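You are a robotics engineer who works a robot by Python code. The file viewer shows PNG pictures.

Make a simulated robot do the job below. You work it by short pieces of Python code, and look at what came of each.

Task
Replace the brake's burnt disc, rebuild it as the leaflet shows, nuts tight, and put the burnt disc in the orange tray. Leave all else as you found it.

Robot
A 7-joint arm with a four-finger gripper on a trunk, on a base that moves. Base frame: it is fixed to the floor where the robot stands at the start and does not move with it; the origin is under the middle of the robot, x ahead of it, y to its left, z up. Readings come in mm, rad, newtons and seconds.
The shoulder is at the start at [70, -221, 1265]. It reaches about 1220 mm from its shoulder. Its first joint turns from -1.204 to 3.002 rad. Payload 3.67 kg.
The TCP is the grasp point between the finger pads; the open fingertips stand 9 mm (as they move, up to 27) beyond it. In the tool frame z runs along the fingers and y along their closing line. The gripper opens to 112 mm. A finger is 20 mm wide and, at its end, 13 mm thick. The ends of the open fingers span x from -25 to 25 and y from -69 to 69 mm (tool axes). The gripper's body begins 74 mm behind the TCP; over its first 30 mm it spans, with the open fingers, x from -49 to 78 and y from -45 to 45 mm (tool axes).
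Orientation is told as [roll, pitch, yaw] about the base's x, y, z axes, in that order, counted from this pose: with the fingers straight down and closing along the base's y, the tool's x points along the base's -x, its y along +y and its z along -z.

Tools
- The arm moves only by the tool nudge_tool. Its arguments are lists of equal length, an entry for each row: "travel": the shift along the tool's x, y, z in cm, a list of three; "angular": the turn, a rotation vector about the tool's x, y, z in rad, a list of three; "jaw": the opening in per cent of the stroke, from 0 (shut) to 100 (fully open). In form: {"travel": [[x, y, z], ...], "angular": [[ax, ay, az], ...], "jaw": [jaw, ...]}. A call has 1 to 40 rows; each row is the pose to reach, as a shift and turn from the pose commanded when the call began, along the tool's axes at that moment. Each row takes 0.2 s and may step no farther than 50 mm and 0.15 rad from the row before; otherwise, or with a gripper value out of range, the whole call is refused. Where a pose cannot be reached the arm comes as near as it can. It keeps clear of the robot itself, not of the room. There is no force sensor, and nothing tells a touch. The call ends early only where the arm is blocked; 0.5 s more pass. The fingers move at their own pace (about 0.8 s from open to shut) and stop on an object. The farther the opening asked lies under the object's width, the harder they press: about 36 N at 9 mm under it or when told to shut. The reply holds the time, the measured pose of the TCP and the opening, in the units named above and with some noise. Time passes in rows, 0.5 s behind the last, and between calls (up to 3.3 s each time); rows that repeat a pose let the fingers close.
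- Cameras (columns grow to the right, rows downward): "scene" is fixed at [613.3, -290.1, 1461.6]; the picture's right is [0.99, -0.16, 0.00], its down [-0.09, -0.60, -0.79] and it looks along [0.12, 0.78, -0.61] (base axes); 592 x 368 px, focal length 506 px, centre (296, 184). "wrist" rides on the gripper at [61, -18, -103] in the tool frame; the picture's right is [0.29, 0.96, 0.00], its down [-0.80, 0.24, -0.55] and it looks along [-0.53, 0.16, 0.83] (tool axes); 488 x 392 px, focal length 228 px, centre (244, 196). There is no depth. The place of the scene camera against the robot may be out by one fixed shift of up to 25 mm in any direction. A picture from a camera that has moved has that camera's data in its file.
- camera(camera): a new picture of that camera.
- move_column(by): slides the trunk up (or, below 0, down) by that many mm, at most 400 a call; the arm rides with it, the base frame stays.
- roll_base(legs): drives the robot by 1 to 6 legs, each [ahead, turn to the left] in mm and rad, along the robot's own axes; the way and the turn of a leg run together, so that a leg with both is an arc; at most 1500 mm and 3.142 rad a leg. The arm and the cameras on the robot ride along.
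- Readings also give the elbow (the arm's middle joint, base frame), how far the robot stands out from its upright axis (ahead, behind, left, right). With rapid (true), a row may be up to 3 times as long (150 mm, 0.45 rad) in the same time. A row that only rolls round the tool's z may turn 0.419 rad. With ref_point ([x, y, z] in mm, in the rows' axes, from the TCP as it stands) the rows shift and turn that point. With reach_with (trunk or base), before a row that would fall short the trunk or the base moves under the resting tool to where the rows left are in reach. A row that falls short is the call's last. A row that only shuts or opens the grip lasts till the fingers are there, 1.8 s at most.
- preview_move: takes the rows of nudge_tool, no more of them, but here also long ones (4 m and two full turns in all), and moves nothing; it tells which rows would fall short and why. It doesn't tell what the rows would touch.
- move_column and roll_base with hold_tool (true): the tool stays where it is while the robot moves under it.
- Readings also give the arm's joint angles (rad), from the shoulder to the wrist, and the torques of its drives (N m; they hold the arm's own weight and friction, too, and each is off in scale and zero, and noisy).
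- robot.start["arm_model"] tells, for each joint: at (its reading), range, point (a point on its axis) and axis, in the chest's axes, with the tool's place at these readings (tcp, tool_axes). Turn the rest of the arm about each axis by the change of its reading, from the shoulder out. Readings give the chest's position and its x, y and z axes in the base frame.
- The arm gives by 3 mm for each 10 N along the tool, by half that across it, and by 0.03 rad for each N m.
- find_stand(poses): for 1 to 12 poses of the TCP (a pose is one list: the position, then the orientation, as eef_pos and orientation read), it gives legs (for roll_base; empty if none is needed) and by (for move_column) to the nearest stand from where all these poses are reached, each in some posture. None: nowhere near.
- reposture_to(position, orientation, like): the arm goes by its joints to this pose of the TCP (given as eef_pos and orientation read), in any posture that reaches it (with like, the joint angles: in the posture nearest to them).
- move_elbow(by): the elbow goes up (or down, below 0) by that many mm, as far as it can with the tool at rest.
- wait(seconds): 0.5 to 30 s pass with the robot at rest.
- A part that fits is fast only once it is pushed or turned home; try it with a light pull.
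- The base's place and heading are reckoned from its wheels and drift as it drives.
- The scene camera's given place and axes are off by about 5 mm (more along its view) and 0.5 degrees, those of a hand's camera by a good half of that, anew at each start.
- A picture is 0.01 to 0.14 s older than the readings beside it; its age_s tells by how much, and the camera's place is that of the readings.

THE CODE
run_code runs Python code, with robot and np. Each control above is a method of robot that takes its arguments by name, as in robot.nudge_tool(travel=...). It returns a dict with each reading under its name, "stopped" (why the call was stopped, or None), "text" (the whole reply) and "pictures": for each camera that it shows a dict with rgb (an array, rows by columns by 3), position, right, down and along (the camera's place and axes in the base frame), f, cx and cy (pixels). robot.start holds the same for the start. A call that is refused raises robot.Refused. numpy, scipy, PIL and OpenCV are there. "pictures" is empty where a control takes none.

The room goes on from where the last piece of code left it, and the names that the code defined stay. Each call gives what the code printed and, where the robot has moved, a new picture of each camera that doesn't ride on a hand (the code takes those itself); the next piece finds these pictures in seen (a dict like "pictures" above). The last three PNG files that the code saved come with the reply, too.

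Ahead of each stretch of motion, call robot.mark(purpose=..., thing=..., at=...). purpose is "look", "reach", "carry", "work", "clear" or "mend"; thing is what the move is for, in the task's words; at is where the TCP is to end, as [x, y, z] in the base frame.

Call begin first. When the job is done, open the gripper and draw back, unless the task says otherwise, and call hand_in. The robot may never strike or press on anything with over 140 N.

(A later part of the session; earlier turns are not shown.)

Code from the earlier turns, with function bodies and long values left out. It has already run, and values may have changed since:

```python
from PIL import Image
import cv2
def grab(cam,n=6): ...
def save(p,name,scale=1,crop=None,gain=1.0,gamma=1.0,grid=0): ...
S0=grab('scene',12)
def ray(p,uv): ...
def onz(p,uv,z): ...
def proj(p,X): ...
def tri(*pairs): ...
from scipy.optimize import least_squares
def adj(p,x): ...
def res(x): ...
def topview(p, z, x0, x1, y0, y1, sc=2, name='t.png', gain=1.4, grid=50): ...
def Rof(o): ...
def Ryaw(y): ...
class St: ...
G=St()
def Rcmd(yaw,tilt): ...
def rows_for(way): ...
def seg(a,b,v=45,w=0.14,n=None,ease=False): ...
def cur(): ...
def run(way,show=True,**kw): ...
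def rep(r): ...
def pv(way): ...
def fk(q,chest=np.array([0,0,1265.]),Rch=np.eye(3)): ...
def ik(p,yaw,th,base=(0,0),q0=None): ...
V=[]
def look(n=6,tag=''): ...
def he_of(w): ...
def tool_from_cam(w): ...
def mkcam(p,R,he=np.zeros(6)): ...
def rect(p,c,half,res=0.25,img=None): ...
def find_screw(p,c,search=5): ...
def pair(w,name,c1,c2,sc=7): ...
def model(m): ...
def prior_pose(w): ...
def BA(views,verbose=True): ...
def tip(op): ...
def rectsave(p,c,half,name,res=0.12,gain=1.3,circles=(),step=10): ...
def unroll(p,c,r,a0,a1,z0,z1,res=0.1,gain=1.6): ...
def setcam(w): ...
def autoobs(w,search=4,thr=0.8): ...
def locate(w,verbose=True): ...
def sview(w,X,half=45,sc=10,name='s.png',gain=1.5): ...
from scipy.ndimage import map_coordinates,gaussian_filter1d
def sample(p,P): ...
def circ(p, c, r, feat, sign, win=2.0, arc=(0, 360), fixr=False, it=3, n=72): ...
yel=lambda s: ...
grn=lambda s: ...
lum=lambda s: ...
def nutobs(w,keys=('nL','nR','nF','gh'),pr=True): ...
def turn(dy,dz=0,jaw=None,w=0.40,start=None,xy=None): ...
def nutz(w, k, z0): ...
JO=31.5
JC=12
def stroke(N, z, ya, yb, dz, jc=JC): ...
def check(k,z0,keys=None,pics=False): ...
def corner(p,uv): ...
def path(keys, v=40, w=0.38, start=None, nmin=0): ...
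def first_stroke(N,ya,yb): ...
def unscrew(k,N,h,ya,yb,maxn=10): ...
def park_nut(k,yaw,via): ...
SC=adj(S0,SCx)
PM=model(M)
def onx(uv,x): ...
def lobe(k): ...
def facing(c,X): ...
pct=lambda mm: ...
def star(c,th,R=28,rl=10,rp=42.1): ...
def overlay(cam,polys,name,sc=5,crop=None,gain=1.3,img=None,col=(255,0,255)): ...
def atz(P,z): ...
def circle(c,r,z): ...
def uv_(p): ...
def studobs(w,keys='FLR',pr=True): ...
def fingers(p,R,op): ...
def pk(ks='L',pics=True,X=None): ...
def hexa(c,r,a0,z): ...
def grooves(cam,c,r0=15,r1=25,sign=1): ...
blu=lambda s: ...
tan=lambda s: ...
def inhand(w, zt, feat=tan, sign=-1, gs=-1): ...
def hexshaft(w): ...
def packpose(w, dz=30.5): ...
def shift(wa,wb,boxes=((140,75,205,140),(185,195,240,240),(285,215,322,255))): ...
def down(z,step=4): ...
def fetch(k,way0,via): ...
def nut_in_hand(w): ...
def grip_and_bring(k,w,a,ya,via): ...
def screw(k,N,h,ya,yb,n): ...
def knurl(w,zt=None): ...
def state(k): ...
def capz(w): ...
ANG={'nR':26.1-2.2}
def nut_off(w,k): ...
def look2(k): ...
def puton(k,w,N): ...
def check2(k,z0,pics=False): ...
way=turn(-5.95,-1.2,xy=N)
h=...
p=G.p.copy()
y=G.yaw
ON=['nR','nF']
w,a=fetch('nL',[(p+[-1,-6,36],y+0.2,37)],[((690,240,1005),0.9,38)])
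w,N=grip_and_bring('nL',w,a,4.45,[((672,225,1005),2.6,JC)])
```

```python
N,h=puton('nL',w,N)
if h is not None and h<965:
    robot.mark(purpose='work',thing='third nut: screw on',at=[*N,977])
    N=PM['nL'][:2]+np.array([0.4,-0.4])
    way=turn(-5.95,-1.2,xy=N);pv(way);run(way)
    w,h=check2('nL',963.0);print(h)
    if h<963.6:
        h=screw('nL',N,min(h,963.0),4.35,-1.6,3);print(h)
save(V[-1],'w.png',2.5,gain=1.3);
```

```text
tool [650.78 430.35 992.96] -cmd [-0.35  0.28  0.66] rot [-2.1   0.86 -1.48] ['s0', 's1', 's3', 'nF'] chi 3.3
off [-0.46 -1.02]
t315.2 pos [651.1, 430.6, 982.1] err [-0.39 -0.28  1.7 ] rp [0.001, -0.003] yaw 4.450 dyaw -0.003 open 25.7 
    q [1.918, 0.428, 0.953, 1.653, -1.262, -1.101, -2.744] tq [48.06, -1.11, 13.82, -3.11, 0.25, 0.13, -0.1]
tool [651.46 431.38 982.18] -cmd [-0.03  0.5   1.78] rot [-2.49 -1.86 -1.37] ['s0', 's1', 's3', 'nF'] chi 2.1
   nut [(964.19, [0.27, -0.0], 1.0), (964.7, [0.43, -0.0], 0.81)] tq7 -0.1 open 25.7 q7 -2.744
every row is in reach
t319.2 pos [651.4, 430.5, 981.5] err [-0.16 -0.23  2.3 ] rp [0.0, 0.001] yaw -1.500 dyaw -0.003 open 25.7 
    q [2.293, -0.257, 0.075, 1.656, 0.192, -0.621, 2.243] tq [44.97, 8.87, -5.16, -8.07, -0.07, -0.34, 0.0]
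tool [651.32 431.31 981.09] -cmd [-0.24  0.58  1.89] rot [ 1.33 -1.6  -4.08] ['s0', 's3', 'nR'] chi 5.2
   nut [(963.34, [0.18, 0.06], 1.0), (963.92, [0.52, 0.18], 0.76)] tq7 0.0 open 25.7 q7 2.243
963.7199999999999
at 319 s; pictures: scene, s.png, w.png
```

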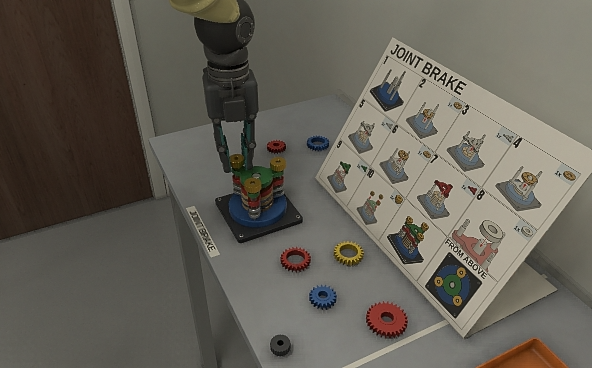

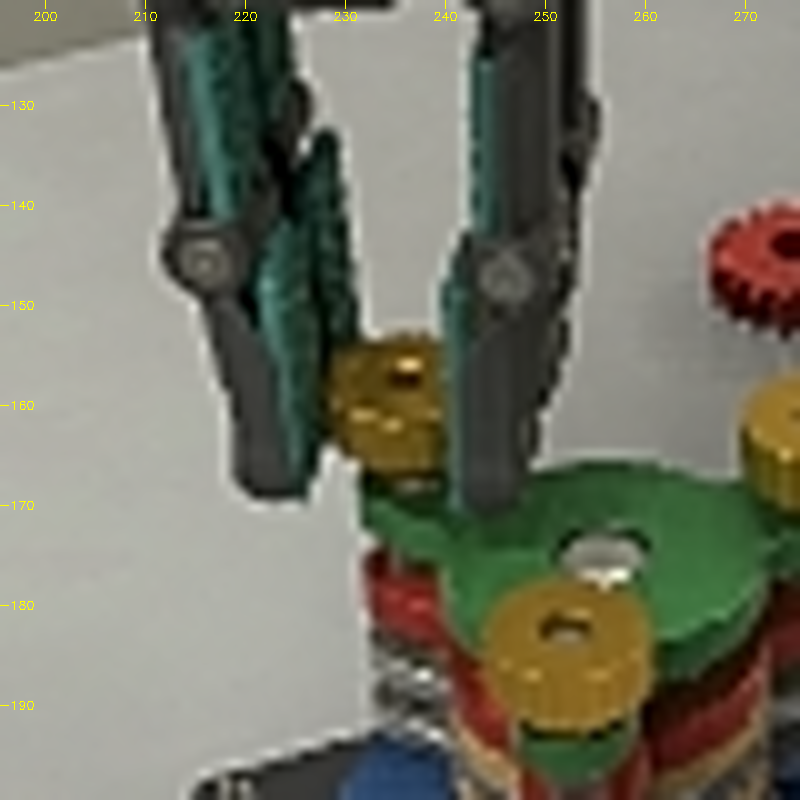

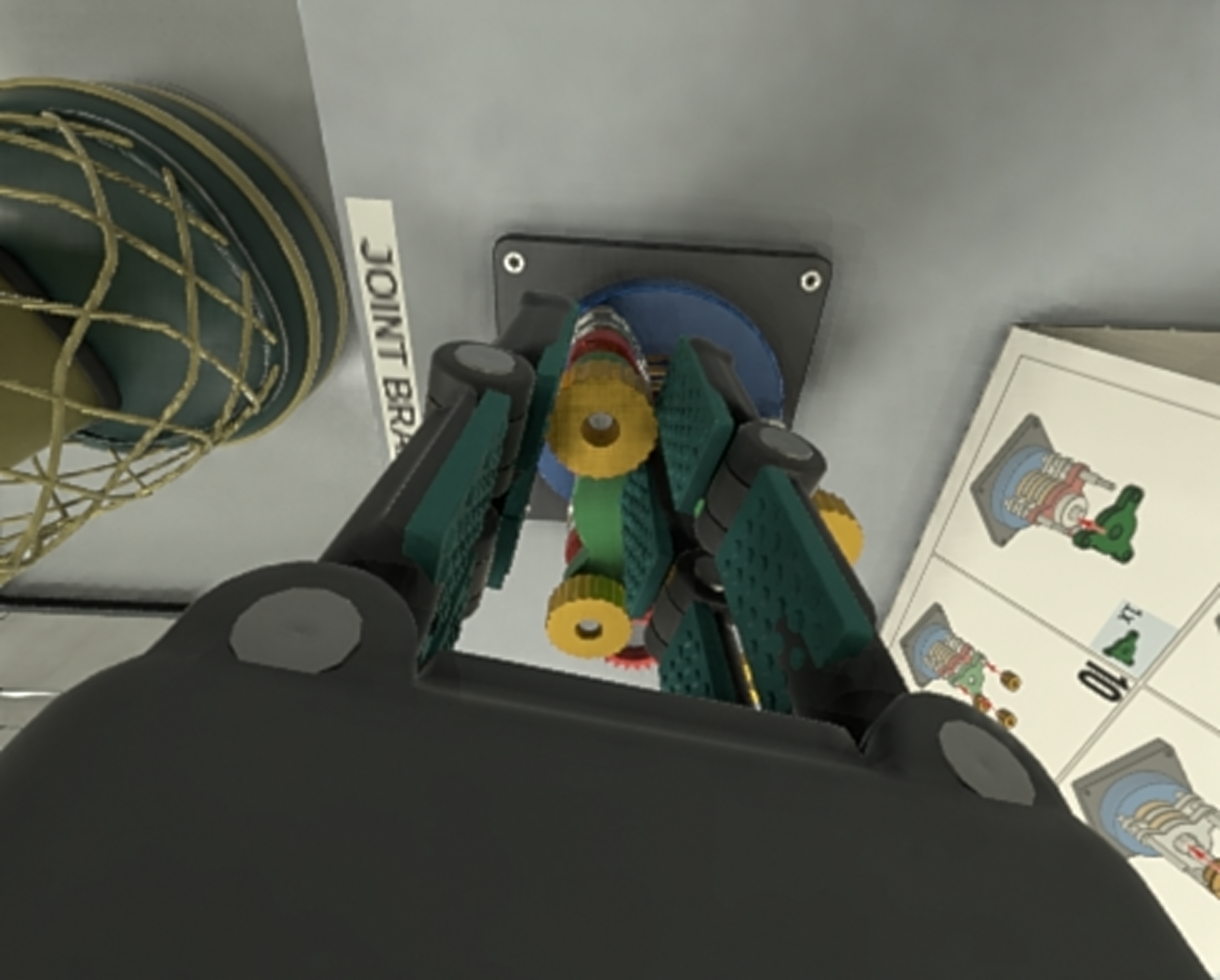

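```python
for i in range(3):
    h0=963.0-1.18*i
    way=stroke(N,h0+17.5,4.3,-1.65,-1.6)
    r=robot.preview_move(**rows_for(way))
    if 'every row' not in r['text']: print(r['text']);break
    run(way,show=False)
    w,hn=check2('nL',h0-1.18)
    print((G.last['orientation'][2]-G.yaw+np.pi)%(2*np.pi)-np.pi)
save(V[-1],'w.png',2.5,gain=1.3);
```

```text
tool [651.45 431.08 979.09] -cmd [-0.11  0.35  0.19] rot [ 0.51  0.21 -2.4 ] ['s0', 's1', 's3', 'nR'] chi 5.9
   nut [(962.09, [0.16, 0.03], 0.99), (962.5, [0.55, 0.1], 0.82)] tq7 -0.02 open 25.7 q7 2.372
-0.002000000000000668
tool [651.35 431.02 978.27] -cmd [-0.21  0.29  0.55] rot [ 6.09 -1.53 -7.79] ['s0', 's1', 's3', 'nR'] chi 12.2
   nut [(960.93, [0.16, 0.03], 0.88), (961.55, [0.47, 0.08], 0.82)] tq7 -0.03 open 25.7 q7 2.402
-0.010000000000000675
tool [651.25 430.88 976.34] -cmd [-0.31  0.15 -0.2 ] rot [ 4.18 -1.75 -7.39] ['s0', 's1', 's3', 'nR'] chi 4.6
   nut [(960.11, [0.1, 0.02], 1.0), (960.47, [0.32, 0.06], 0.82)] tq7 -0.03 open 25.7 q7 2.429
-0.008000000000000451
at 343 s; pictures: scene, w.png
```

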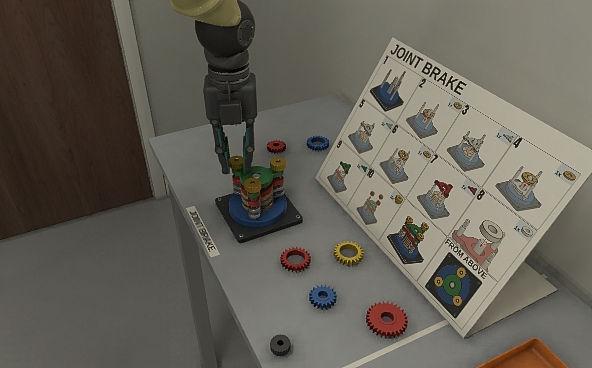

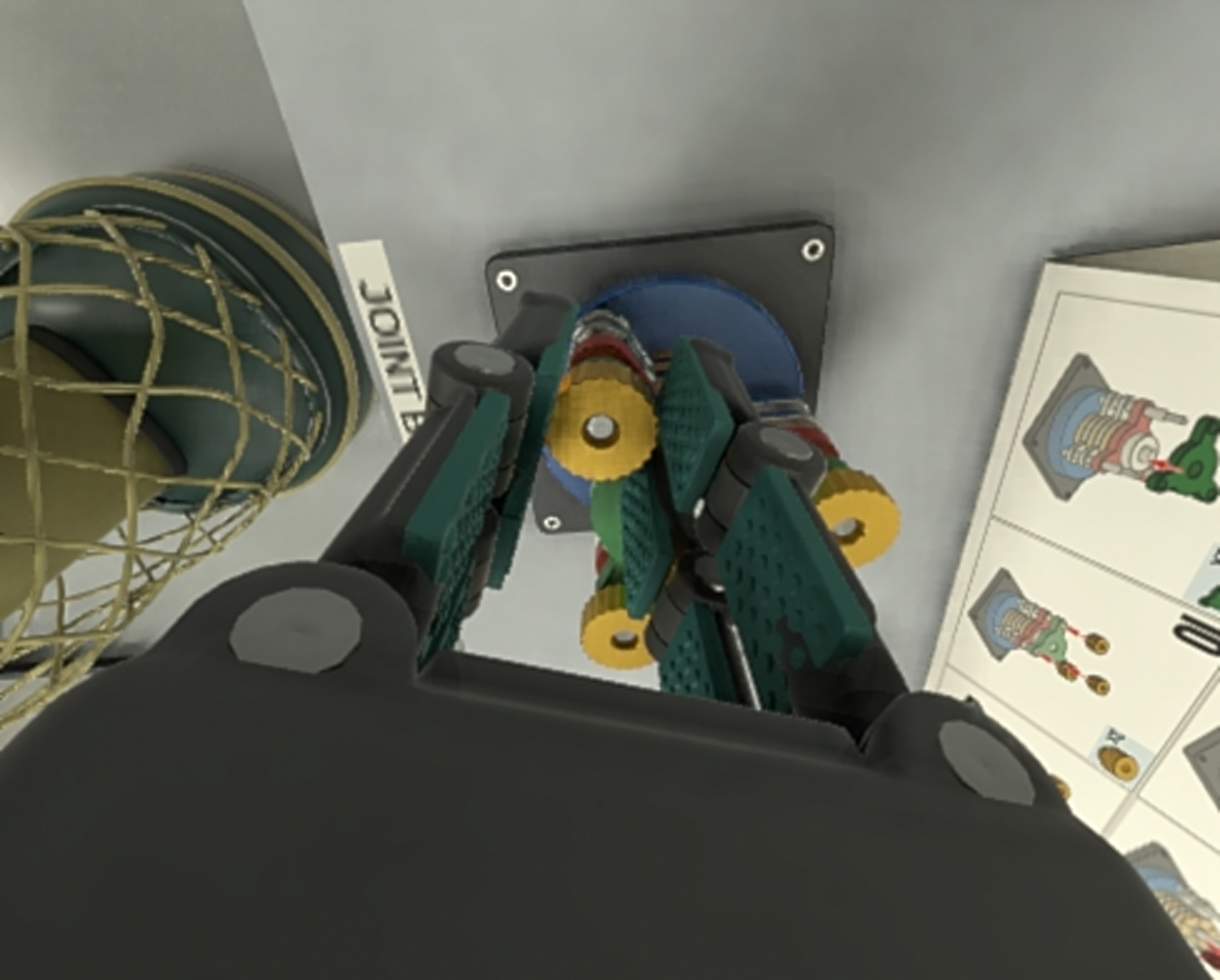

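```python
def scene_shift(img,ref,box,feat):
    f=lambda a:cv2.GaussianBlur(feat(a).astype(np.float32),(0,0),0.7)
    A=f(ref);B=f(img);ys,xs=np.mgrid[box[1]:box[3],box[0]:box[2]]
    def r(x):
        b=map_coordinates(B,[ys+x[1],xs+x[0]],order=3);return (x[2]*b+x[3]-A[ys,xs]).ravel()
    s=least_squares(r,[0,0,1,0],loss='soft_l1',f_scale=0.1*A[ys,xs].std());return s.x[:2]
chroma=lambda a:(a[...,0]-a[...,2])/(a.sum(-1)+30)
BOX={'nL':(226,153,247,169),'nF':(268,155,288,171),'nR':(242,175,263,194)}
def heights(img,ks):
    g=np.mean([scene_shift(img,S0['rgb'],b,lum) for b in ((233,228,248,243),(290,208,305,224),(278,245,314,272))],0)
    for k in ks:
        d=scene_shift(img,S0['rgb'],BOX[k],chroma)-g;per=(proj(SC,PM[k]+[0,0,1])-proj(SC,PM[k]))[1];print(k,'px',d,'dz %.2f'%(d[1]/per),'global',g)
for i in (0,12,19): heights(V[i]['scene'],['nL','nF','nR'] if i==0 else ['nL']);print()
s=grab('scene',16);heights(s['rgb'],['nF','nR'])
def depth_in_nut(w,k):
    c=w['cam'];h=nutz(w,k,959.3);a=circ(c,(*PM[k][:2],957.2),2.9,lambda s:s[...,2],-1,win=1.2)
    return h[0][0],a[0][:2]-PM[k][:2],a[1],a[2]
print(depth_in_nut(V[-1],'nL'),depth_in_nut(V[19],'nL'),depth_in_nut(V[20],'nL'))
a=[rectsave(x['cam'],(*PM['nL'][:2],958.9),8,None,res=0.03,circles=[(*PM['nL'][:2],4.4)],step=2,gain=1.5) for x in (V[19],V[20],V[-1])]
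Image.fromarray(np.hstack(a)).save('b.png')
```

```text
nL px [ 0.07 -0.01] dz 0.02 global [ 0.   -0.02]
nF px [ 0.01 -0.03] dz 0.06 global [ 0.   -0.02]
nR px [0.   0.01] dz -0.02 global [ 0.   -0.02]

nL px [ 0.03 -0.03] dz 0.06 global [ 0.01 -0.01]

nL px [0.11 0.09] dz -0.20 global [ 0.01 -0.02]

nF px [ 0.03 -0.06] dz 0.13 global [ 0.   -0.01]
nR px [-0.04 -0.22] dz 0.46 global [ 0.   -0.01]
(np.float64(960.1), array([ 0.04, -0.28]), np.float64(3.0610581878627814), 1.0) (np.float64(958.27), array([ 0.24, -0.05]), np.float64(3.0457552639904617), 1.0) (np.float64(960.0), array([ 0.16, -0.07]), np.float64(3.047414725466475), 1.0)
at 343 s; pictures: b.png
```

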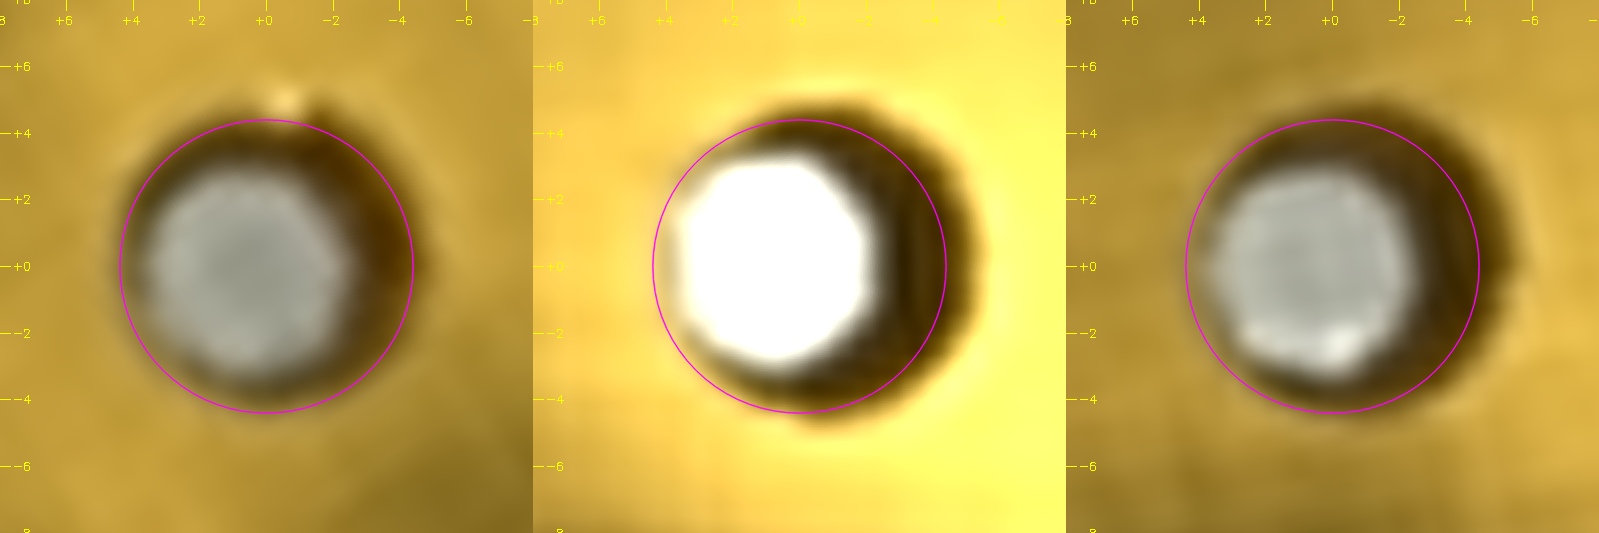

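```python
ANG['nL']=23.8
robot.mark(purpose='work',thing='third nut: tighten',at=[*N,976.5])
def tighten(k,N,z,ya,first,step,nmax,regrip=True):
    if regrip: run(stroke(N,z,ya,ya-first,-first*0.2-0.2),show=False)
    else: run(turn(-first,-first*0.2),show=False)
    ANG[k]+=first;dy,t=state(k)
    for i in range(nmax):
        if dy>0.010 or abs(t)>0.4: break
        run([(G.p-[0,0,step*.2],G.yaw-step,JC)],show=False);ANG[k]+=step;dy,t=state(k)
    print('angle',ANG[k])
tighten('nL',N,977.2,3.0,2.0,0.35,4)
w,h=check2('nL',959,True)
```

```text
yaw 1.00 dyaw -0.005 tq7 0.01 open 25.7 knurl (25, 3.39, 130.0)
yaw 0.65 dyaw -0.002 tq7 0.0 open 25.7 knurl (24, 4.07, 172.0)
yaw 0.30 dyaw 0.003 tq7 0.2 open 25.7 knurl (24, 4.44, 190.0)
yaw -0.05 dyaw 0.005 tq7 0.09 open 25.7 knurl (24, 4.52, 250.0)
yaw -0.40 dyaw 0.007 tq7 0.15 open 25.7 knurl (24, 5.79, 235.0)
angle 27.200000000000006
tool [651.32 431.29 977.21] -cmd [-0.24  0.57  0.89] rot [ 1.9  -1.52  9.67] ['s0', 's1', 'nF'] chi 23.5
   nut [(959.19, [0.0, 0.03], 0.97), (959.59, [0.02, 0.19], 0.6)] tq7 0.15 open 25.7 q7 1.562
at 351 s; pictures: scene, w.png, s.png
```

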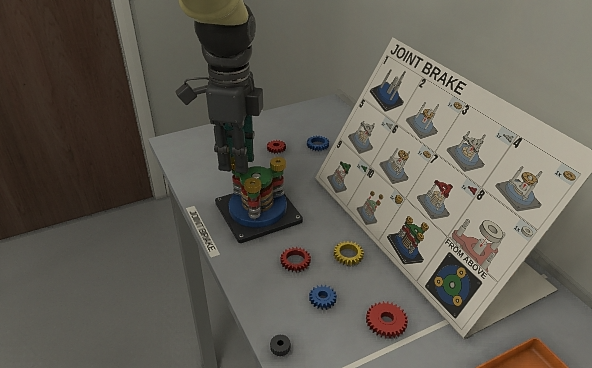

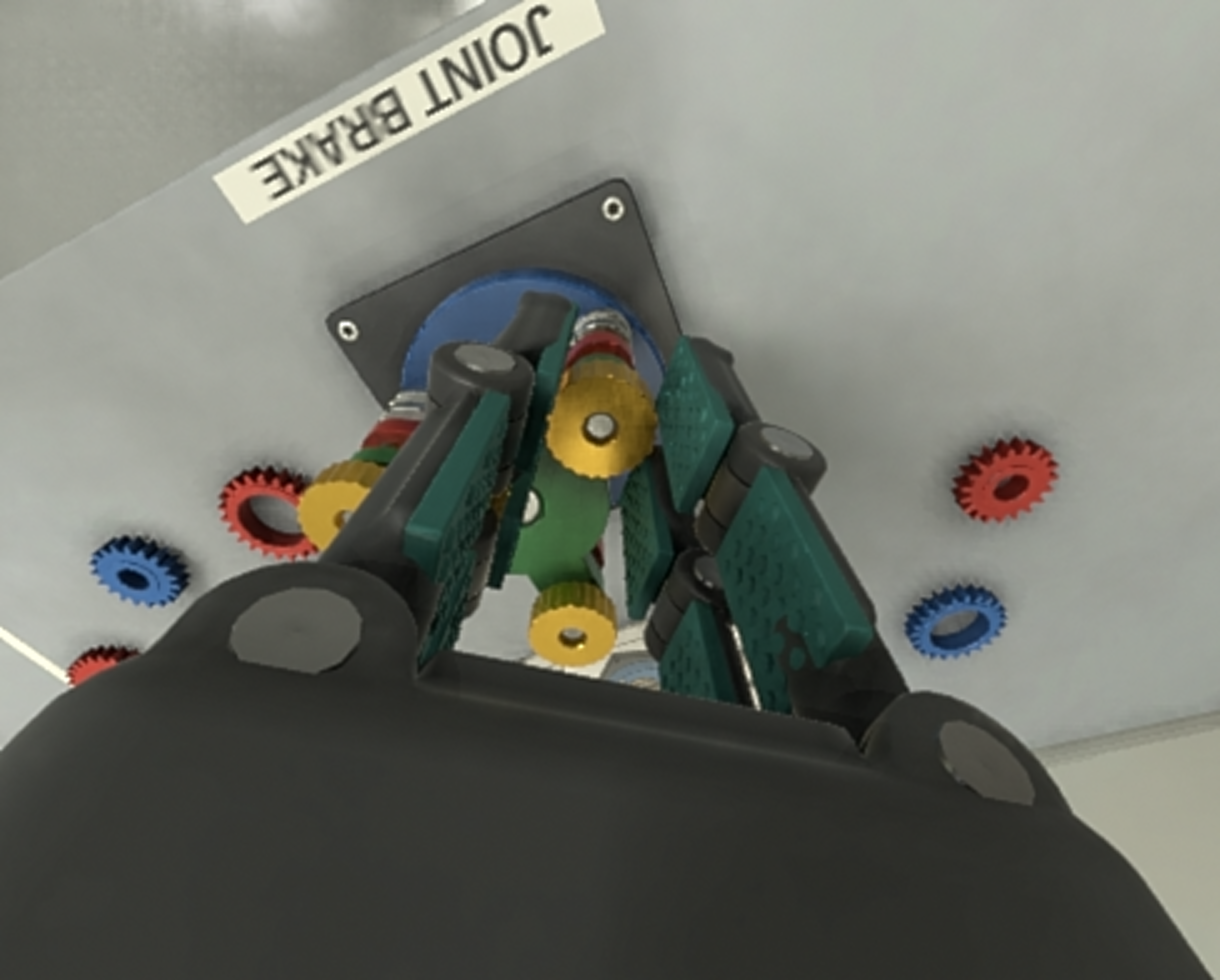

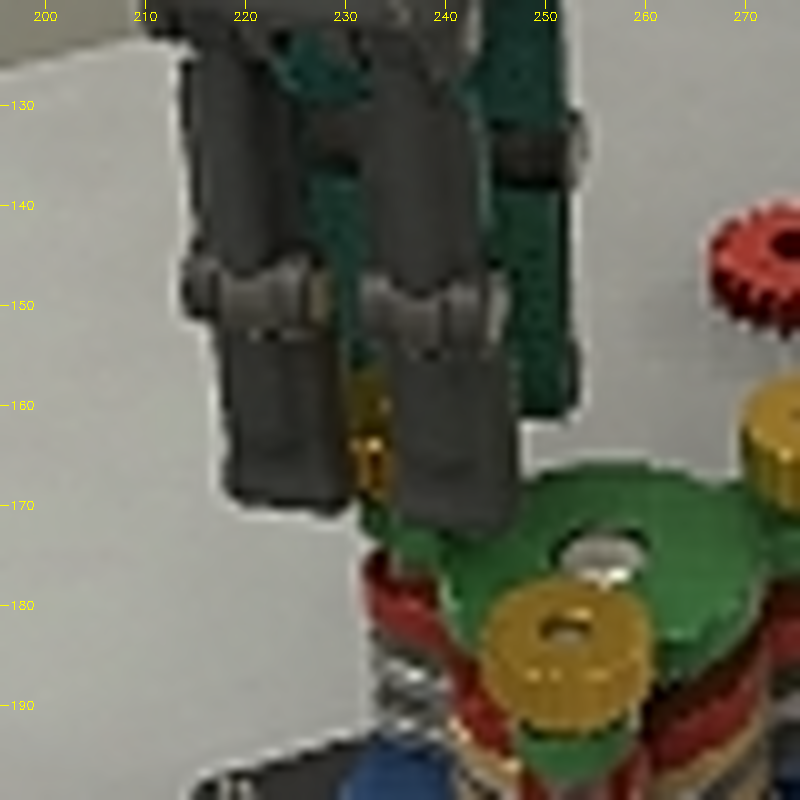

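```python
ON=['nR','nF','nL']
for k in ON: PM[k][2]=959.1
def hop(k,ya):
    N=PM[k][:2]+np.array([0.4,-0.4]);p=G.p.copy();y=G.yaw
    robot.mark(purpose='reach',thing='nut',at=[*N,977])
    way=[(p,y,JO),(p+[0,0,8],y,JO+1),(p+[0,0,20],y,JO+2)]
    way+=path([((*(p[:2]*.5+N*.5),1003),(y+ya)/2,34),((*N,997),ya,34)],start=way[-1],w=0.34)
    way+=[((*N,988),ya,34),((*N,978),ya,JO+1),((*N,976.6),ya,JO+1),((*N,976.6),ya,JC)]
    run(way,show=False,rapid=True)
    robot.mark(purpose='work',thing='nut: tighten',at=[*N,976])
    return N
N=hop('nF',1.6);state('nF')
def tighten(k,first,step,nmax,lim=0.008):
    run(turn(-first,-first*0.2,w=0.3),show=False)
    ANG[k]+=first;dy,t=state(k)
    for i in range(nmax):
        if dy>lim or abs(t)>0.45: break
        run([(G.p-[0,0,step*.2],G.yaw-step,JC)],show=False);ANG[k]+=step;dy,t=state(k)
    print('angle',ANG[k])
tighten('nF',0.6,0.35,4)
w,h=check2('nF',959,True)
```

```text
yaw 1.60 dyaw 0.001 tq7 0.04 open 25.7 knurl (25, 4.13, 72.0)
yaw 1.00 dyaw 0.001 tq7 0.11 open 25.7 knurl (24, 5.84, 147.0)
yaw 0.65 dyaw 0.000 tq7 0.01 open 25.7 knurl (24, 5.48, 128.0)
yaw 0.30 dyaw 0.002 tq7 0.09 open 25.7 knurl (24, 5.73, 105.0)
yaw -0.05 dyaw 0.005 tq7 0.1 open 25.7 knurl (25, 5.6, 131.0)
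yaw -0.40 dyaw 0.006 tq7 0.12 open 25.7 knurl (24, 6.04, 135.0)
angle 25.800000000000008
tool [721.94 415.12 976.13] -cmd [-0.89  0.64 -0.07] rot [1.33 0.91 7.67] ['s1', 's3', 'nR', 'nL'] chi 4.1
   nut [(956.09, [0.02, 0.18], 1.0), (958.56, [0.04, 0.26], 0.74)] tq7 0.12 open 25.7 q7 1.491
at 358 s; pictures: scene, w.png, s.png
```

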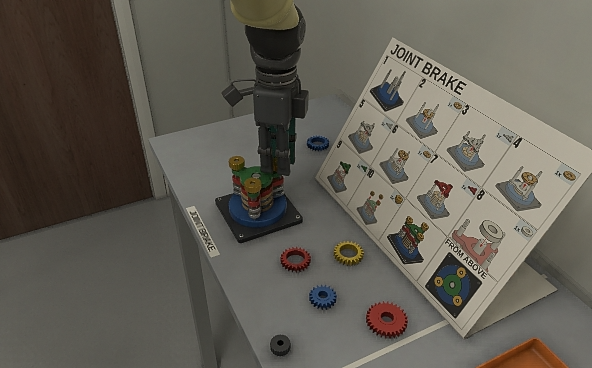

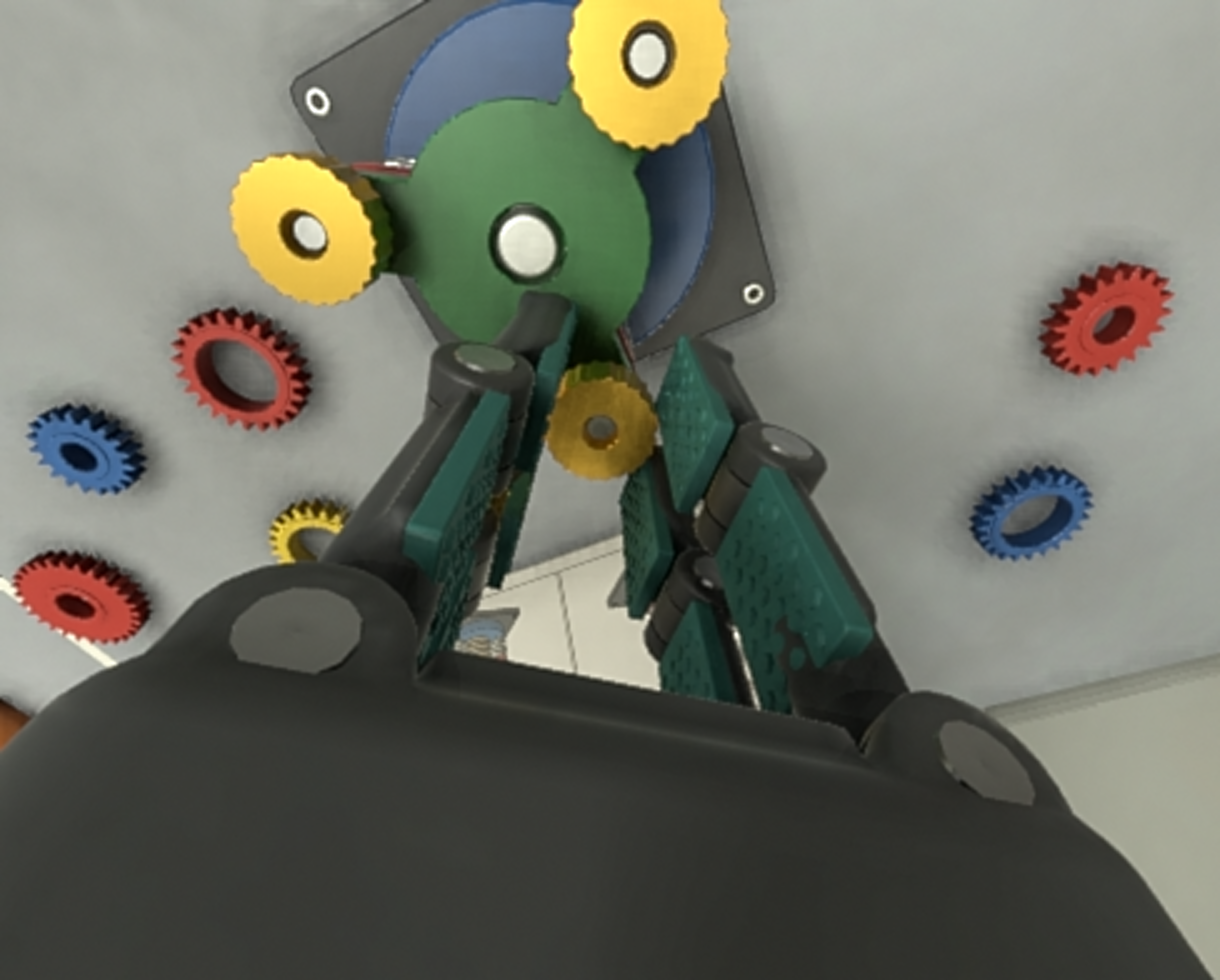

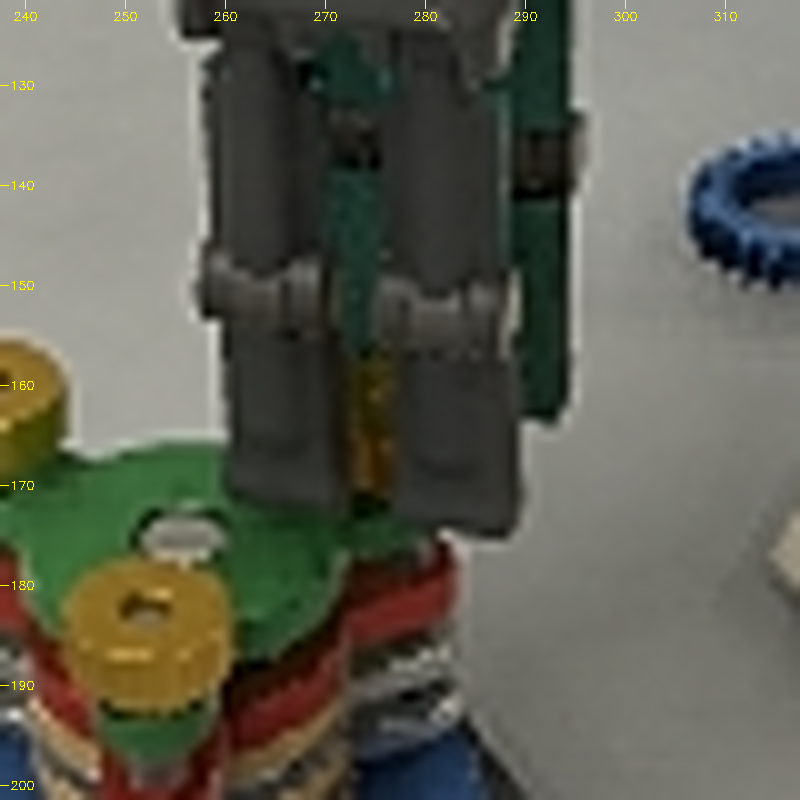

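```python
heights(grab('scene',16)['rgb'],['nL','nR'])
N=hop('nR',2.2);state('nR')
tighten('nR',1.4,0.35,4)
w,h=check2('nR',959,True)
heights(grab('scene',16)['rgb'],['nL','nF'])
```

```text
nL px [0.   0.23] dz -0.48 global [0. 0.]
nR px [-0.   -0.07] dz 0.13 global [0. 0.]
yaw 2.20 dyaw 0.002 tq7 -0.06 open 25.6 knurl (23, -4.43, 170.0)
yaw 0.80 dyaw 0.006 tq7 0.23 open 25.5 knurl (24, -3.64, 204.0)
yaw 0.45 dyaw 0.007 tq7 0.14 open 25.5 knurl (24, -4.21, 270.0)
yaw 0.10 dyaw 0.011 tq7 0.29 open 25.5 knurl (23, -3.96, 221.0)
angle 26.000000000000004
tool [672.66 361.48 977.49] -cmd [-0.47  0.59  1.31] rot [ 3.55  0.49 10.44] ['s0', 's1', 's2', 'nL'] chi 5.9
   nut [(959.79, [-0.09, 0.23], 1.0), (960.15, [-0.12, 0.31], 0.9)] tq7 0.29 open 25.5 q7 1.187
nL px [-1.63  0.05] dz -0.11 global [ 0.02 -0.07]
nF px [-0.03  0.14] dz -0.29 global [ 0.02 -0.07]
at 365 s; pictures: scene, w.png, s.png
```

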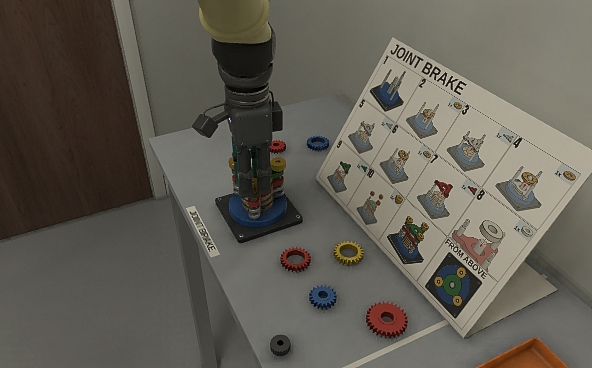

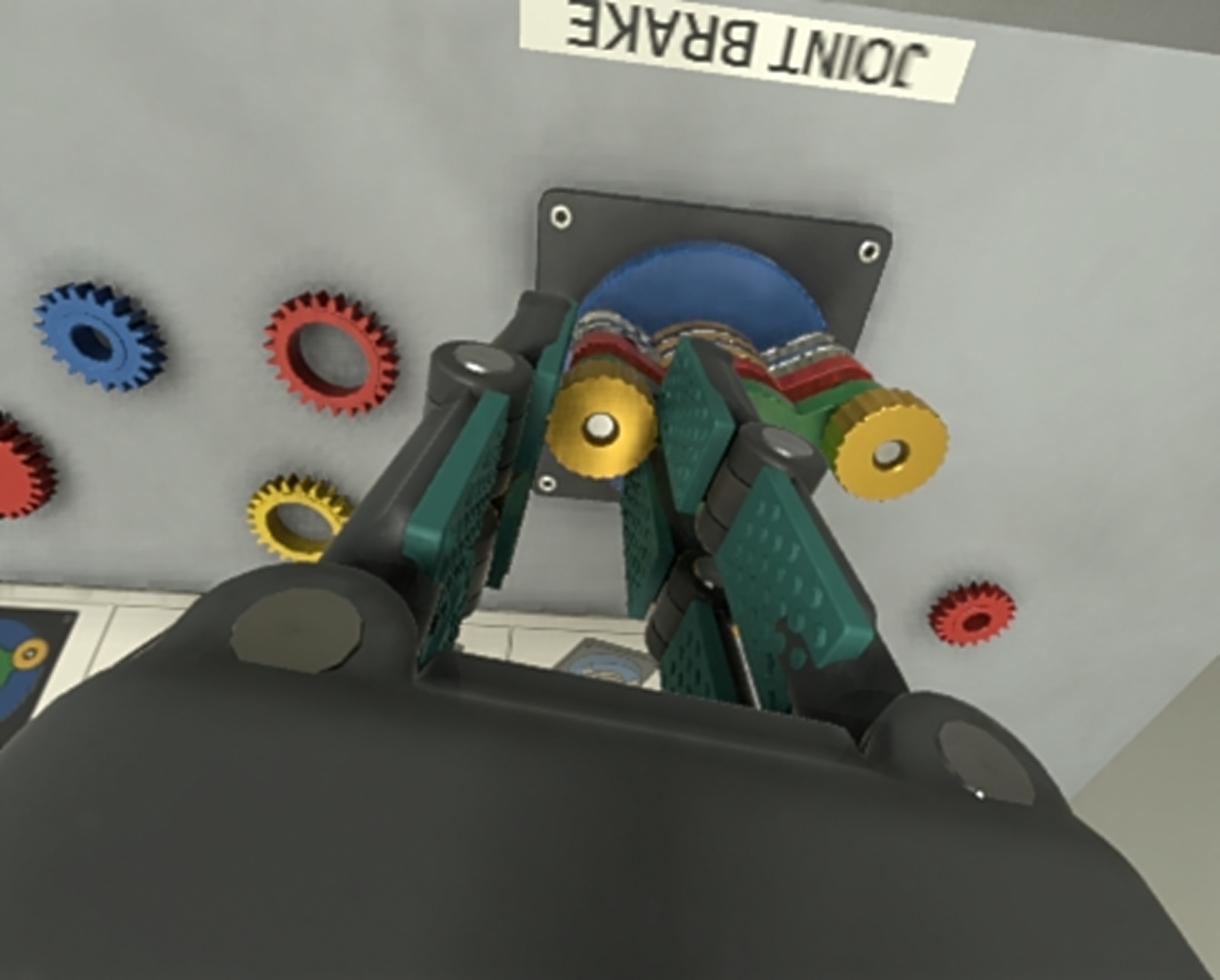

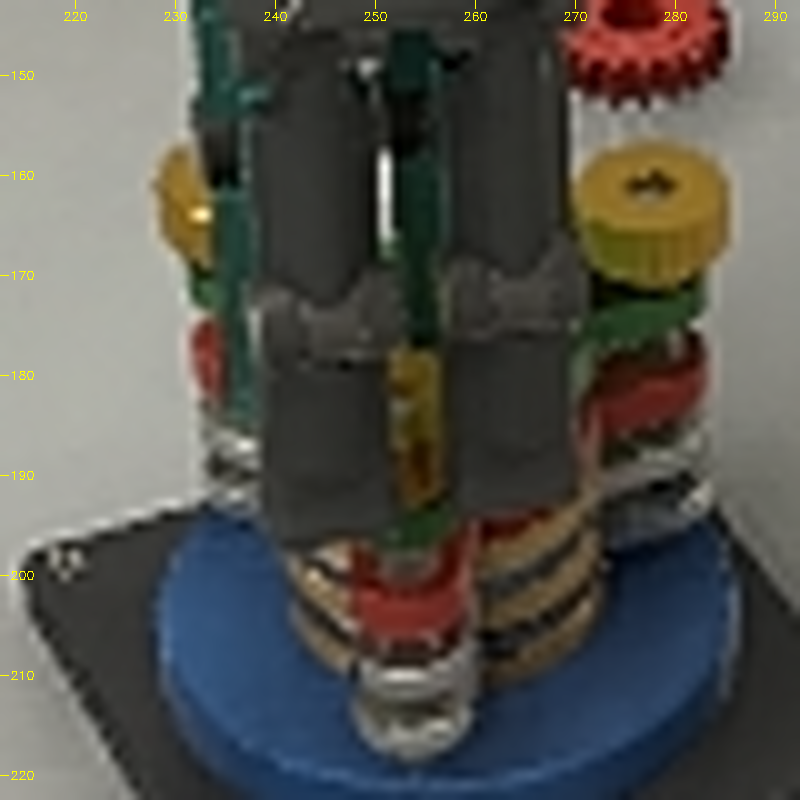

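```python
for i in range(4):
    run([(G.p-[0,0,0.05],G.yaw-0.3,JC)],show=False);ANG['nR']+=0.3;dy,t=state('nR')
    if dy>0.02 or t>0.6: break
print(ANG)
heights(grab('scene',16)['rgb'],['nF'])
```

```text
yaw -0.20 dyaw 0.014 tq7 0.22 open 25.5 knurl (24, -4.37, 175.0)
yaw -0.50 dyaw 0.011 tq7 0.41 open 25.5 knurl (24, -3.27, 141.0)
yaw -0.80 dyaw 0.006 tq7 -0.01 open 25.5 knurl (24, 5.56, 110.0)
yaw -1.10 dyaw 0.007 tq7 0.09 open 25.5 knurl (24, 7.16, 105.0)
{'nR': 27.200000000000006, 'nF': 25.800000000000008, 'nL': 27.200000000000006}
nF px [1.   0.06] dz -0.12 global [-0.   -0.02]
at 367 s; pictures: scene
```

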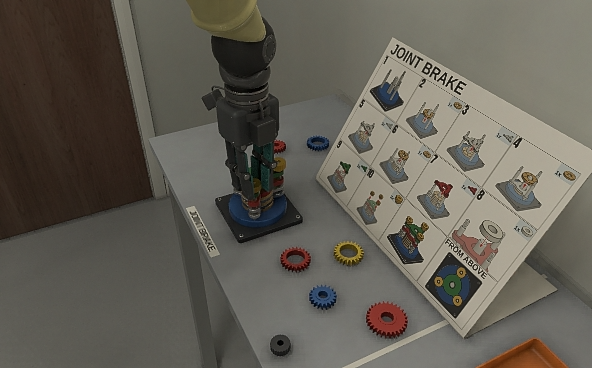

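```python
ims=[]
for w in V[-5:]:
    if 'cam' not in w: autoobs(w);nutobs(w,['nL','nF'],False);locate(w,False)
    a=rectsave(w['cam'],(*PM['nR'][:2],958.7),16,None,res=0.09,step=50,gain=1.0).astype(float)
    g=a[...,0];g=g/(cv2.GaussianBlur(g,(0,0),22)+5);ims.append(np.clip((g-1)*900+128,0,255).astype(np.uint8))
Image.fromarray(np.hstack(ims)).save('a.png')
Image.fromarray(np.hstack([save(w,'b.png',7,(212,138,268,196),gain=1.8) for w in V[-4:]])).save('b.png')
print([(l[1]['joint torques'][6],l[1]['opening']) for l in G.log[-8:]])
```

```text
[(-0.06, 25.6), (0.23, 25.5), (0.14, 25.5), (0.29, 25.5), (0.22, 25.5), (0.41, 25.5), (-0.01, 25.5), (0.09, 25.5)]
at 367 s; pictures: a.png, b.png
```

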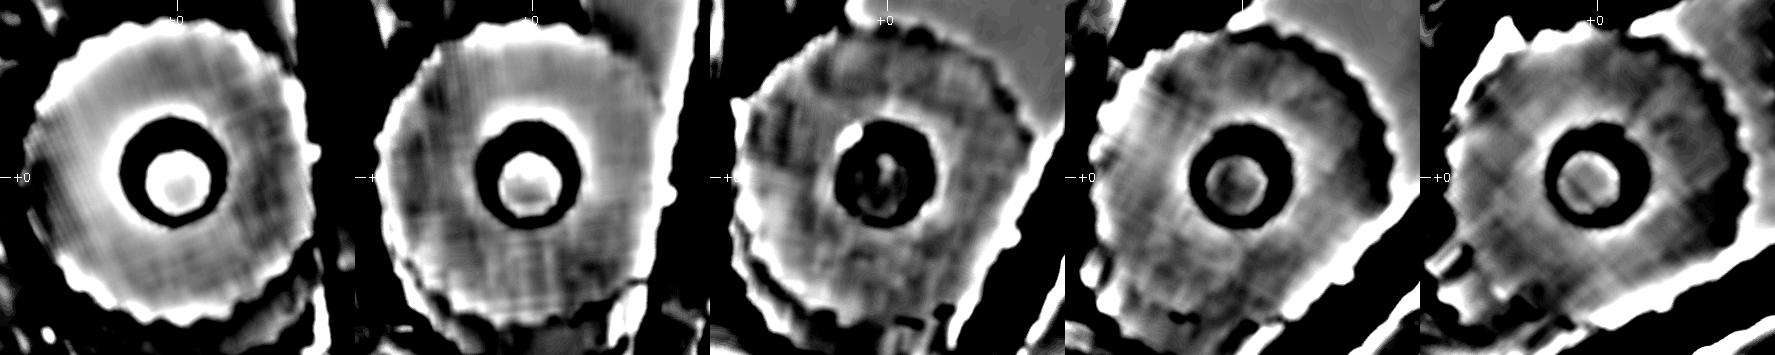

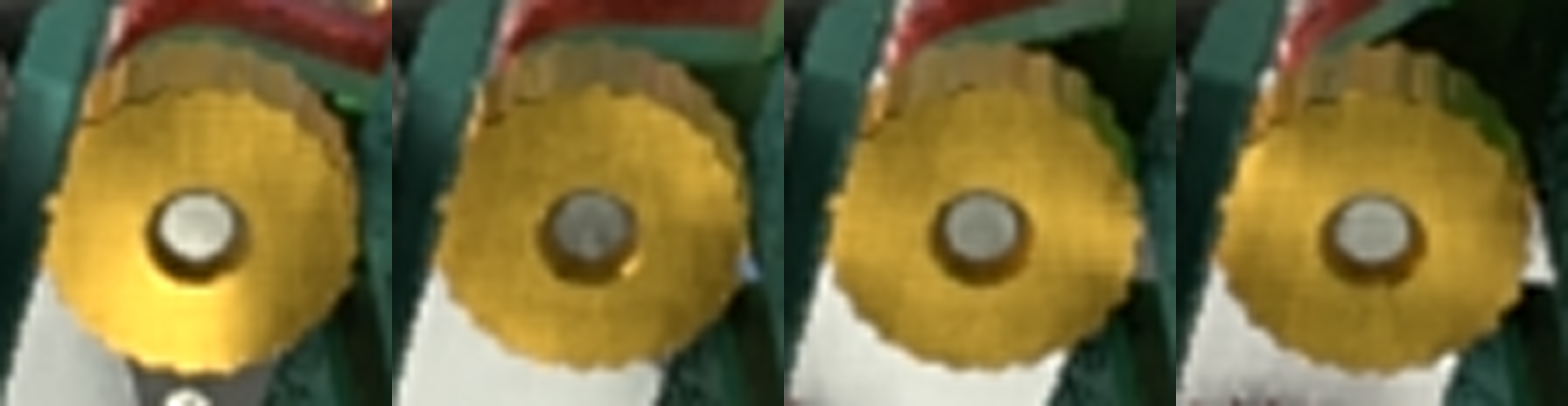

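```python
run([(G.p,G.yaw-0.11,JC)],show=False);state('nR')
print(G.last['joint torques'],G.last['opening'])
```

```text
yaw -1.21 dyaw 0.010 tq7 0.07 open 25.0 knurl (24, -1.89, 105.0)
[47.06, 4.44, -2.48, -9.61, 0.07, 0.12, 0.07] 25.0
at 368 s; pictures: scene
```

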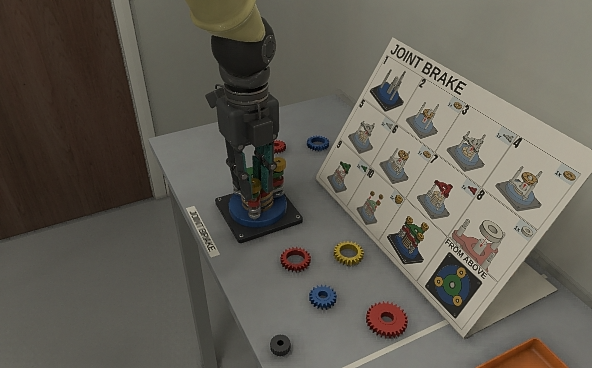

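```python
def to_slip(k,first,nmax=5):
    w=look();ph=knurl(w)[1];print('start knurl',ph)
    for i in range(nmax):
        st=first if i==0 else 0.37
        run(turn(-st,-0.1,w=0.3) if st>0.4 else [(G.p-[0,0,0.05],G.yaw-st,JC)],show=False);ANG[k]+=st;state(k)
        p2=knurl(V[-1])[1];d=(p2-ph+3)%15-3;ph=p2;print('   slip mod 15: %.1f'%d)
        if st<0.4 and 4.5<d<8: return True
    return False
N=hop('nF',1.2);print(to_slip('nF',0.63))
heights(grab('scene',16)['rgb'],['nL','nR'])
```

```text
start knurl 3.65
yaw 0.57 dyaw 0.007 tq7 0.32 open 25.0 knurl (24, -7.43, 133.0)
   slip mod 15: 3.9
yaw 0.20 dyaw 0.017 tq7 0.33 open 25.0 knurl (24, -3.18, 157.0)
   slip mod 15: 4.2
yaw -0.17 dyaw 0.011 tq7 0.31 open 25.0 knurl (24, 3.18, 142.0)
   slip mod 15: 6.4
True
nL px [0.05 0.13] dz -0.27 global [ 0. -0.]
nR px [-0.04  0.25] dz -0.51 global [ 0. -0.]
at 374 s; pictures: scene
```

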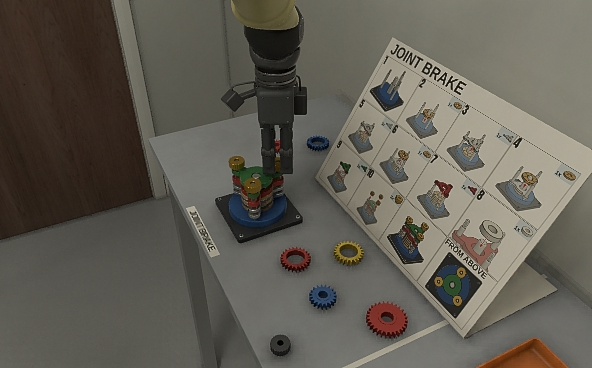

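```python
N=hop('nL',1.0);print(to_slip('nL',0.37))
heights(grab('scene',16)['rgb'],['nF','nR'])
```

```text
start knurl 1.36
yaw 0.63 dyaw 0.015 tq7 0.39 open 25.2 knurl (25, 4.5, 140.0)
   slip mod 15: 3.1
yaw 0.26 dyaw 0.016 tq7 0.58 open 25.5 knurl (24, 6.31, 201.0)
   slip mod 15: 1.8
yaw -0.11 dyaw 0.022 tq7 0.57 open 25.5 knurl (24, 6.43, 271.0)
   slip mod 15: 0.1
yaw -0.48 dyaw 0.009 tq7 0.36 open 25.5 knurl (24, -5.7, 188.0)
   slip mod 15: 2.9
yaw -0.85 dyaw 0.011 tq7 0.37 open 25.5 knurl (23, -1.07, 106.0)
   slip mod 15: 4.6
True
nF px [-0.    0.08] dz -0.16 global [ 0.   -0.02]
nR px [-0.04  0.07] dz -0.15 global [ 0.   -0.02]
at 380 s; pictures: scene
```

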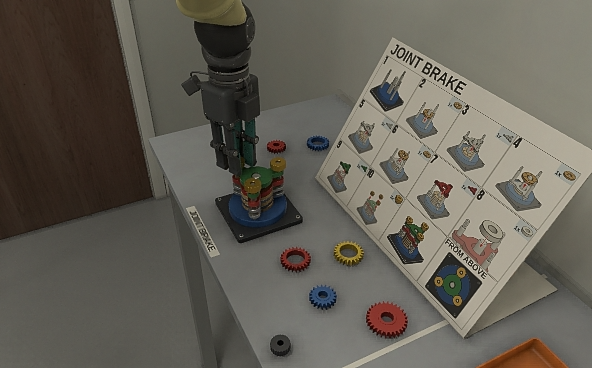

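```python
phL=(np.degrees(G.last['orientation'][2])+knurl(V[-1])[1])%15
robot.mark(purpose='clear',thing='brake',at=[540,420,1070])
p=G.p.copy();y=G.yaw
way=[(p,y,JO),(p+[0,0,8],y,JO+2),(p+[0,0,25],y,40)]
way+=path([((p[0]-5,p[1]-3,1025),y+0.15,80),((640,425,1035),y+0.3,100)],start=way[-1],w=0.13)
run(way)
w=look(10);autoobs(w);locate(w);save(w,'w.png',2.5,gain=1.3)
def world_knurl(w,k):
    c=w['cam'];b=circ(c,(*PM[k][:2],958.7),13.6,yel,-1,win=2);cc=b[0];r=b[1]
    a0=np.arctan2(*(cc[:2]-c['position'][:2])[::-1]);aa=a0+np.radians(np.arange(-80,80,0.5));rr=np.arange(r-0.6,r+0.7,0.15)
    P=np.stack([cc[0]+np.outer(np.cos(aa),rr),cc[1]+np.outer(np.sin(aa),rr),np.full((len(aa),len(rr)),cc[2])],-1)
    s,_=sample(c,P);g=yel(s).mean(1);g=g-gaussian_filter1d(g,20,mode='nearest');g*=np.hanning(len(g));z=(g*np.exp(1j*24*aa)).sum()
    return round(float(np.degrees(np.angle(z))/24%15),1),round(float(abs(z)))
print('expected nR 4.4 nF 9.1 nL %.1f'%phL,[(k,world_knurl(w,k)) for k in ('nR','nF','nL')])
print([(k,nutz(w,k,958.7)[0][0]) for k in ('nR','nF','nL')])
```

```text
t382.4 pos [638.4, 424.1, 1036.1] err [-1.6 -0.9  1.1] rp [0.003, -0.004] yaw -0.550 dyaw 0.004 open 111.7 
    q [2.34, -0.01, 0.328, 1.698, -0.367, -0.698, 1.724] tq [46.35, 6.2, 0.51, -10.45, -0.13, -0.23, -0.03]
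tool [ 638.98  425.58 1035.41] -cmd [-1.02  0.58  0.41] rot [-0.16 -4.66  4.04] ['s0', 's1', 's3'] chi 1.7
expected nR 4.4 nF 9.1 nL 10.9 [('nR', (6.5, 58)), ('nF', (9.7, 29)), ('nL', (11.8, 101))]
[('nR', np.float64(958.28)), ('nF', np.float64(958.0)), ('nL', np.float64(959.05))]
at 382 s; pictures: scene, w.png
```

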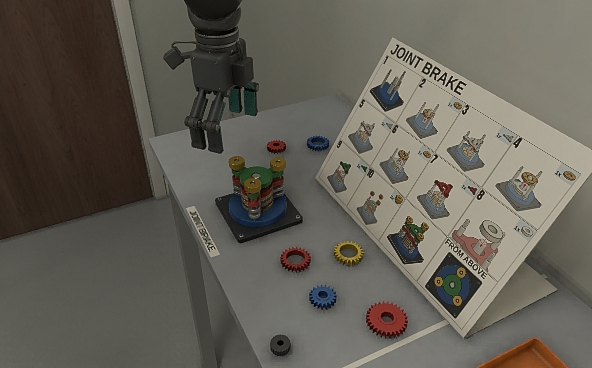

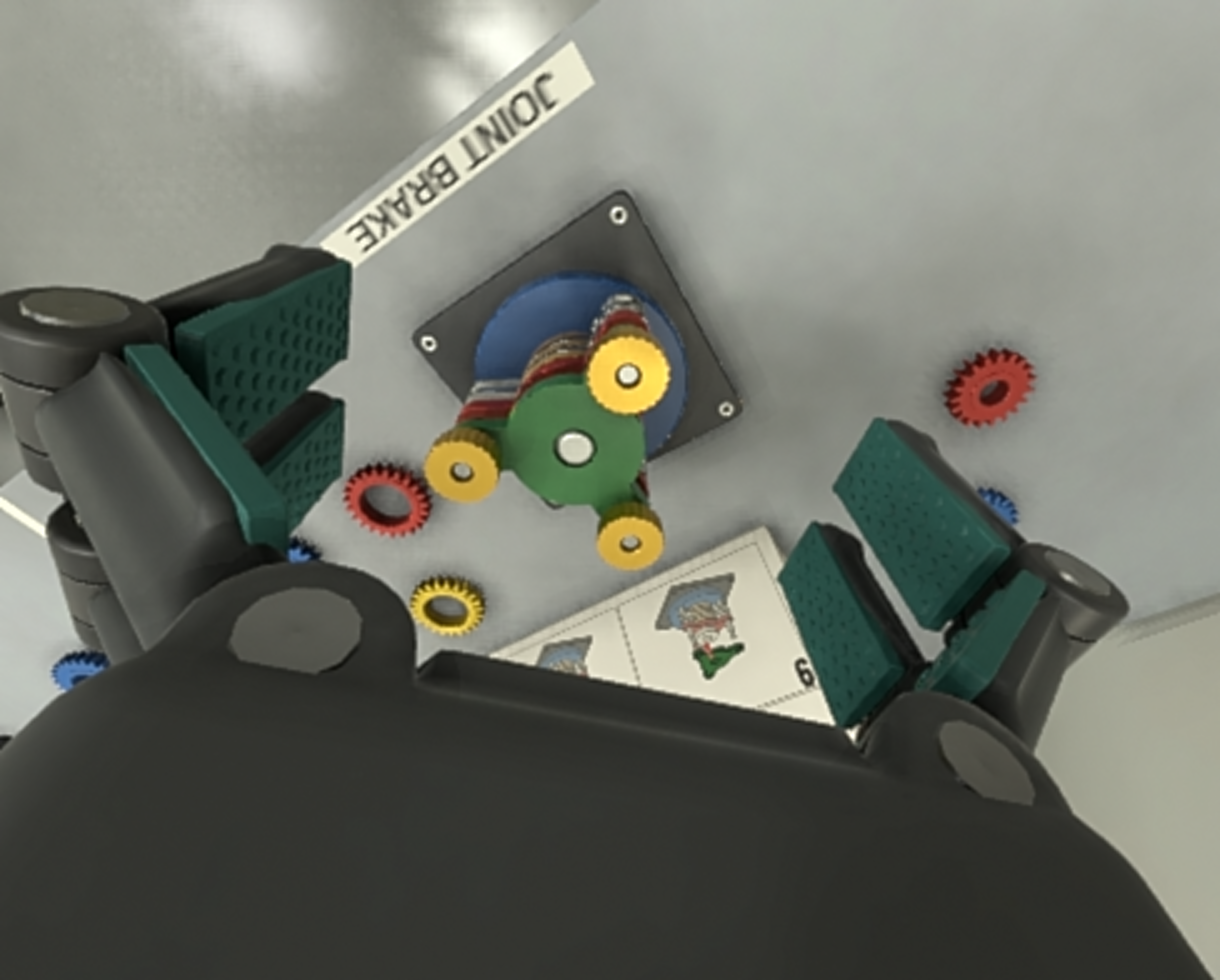

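```python
run(path([((540,420,1070),G.yaw+0.2,100)],w=0.13))
s=grab('scene',16);heights(s['rgb'],['nL','nF','nR'])
a=save(S0,'a.png',8,(205,145,315,250),gain=1.5);b=save(s,'a.png',8,(205,145,315,250),gain=1.5);Image.fromarray(np.hstack([a,b])).save('a.png')
d=np.abs(s['rgb']*(S0['rgb'].mean()/s['rgb'].mean())-S0['rgb']).max(2)
Image.fromarray(np.clip(d*4,0,255).astype(np.uint8)).resize((1184,736)).save('d.png')
```

```text
t383.6 pos [539.5, 422.5, 1072.5] err [-0.5  2.5  2.5] rp [0.002, -0.006] yaw -0.350 dyaw -0.003 open 111.7 
    q [2.463, -0.042, 0.435, 1.864, -0.4, -0.668, 1.691] tq [42.03, 9.72, 1.18, -9.82, -0.08, -0.3, -0.11]
nL px [-0.    0.11] dz -0.23 global [ 0.   -0.01]
nF px [-0.03  0.09] dz -0.18 global [ 0.   -0.01]
nR px [-0.05  0.1 ] dz -0.20 global [ 0.   -0.01]
at 384 s; pictures: scene, a.png, d.png
```

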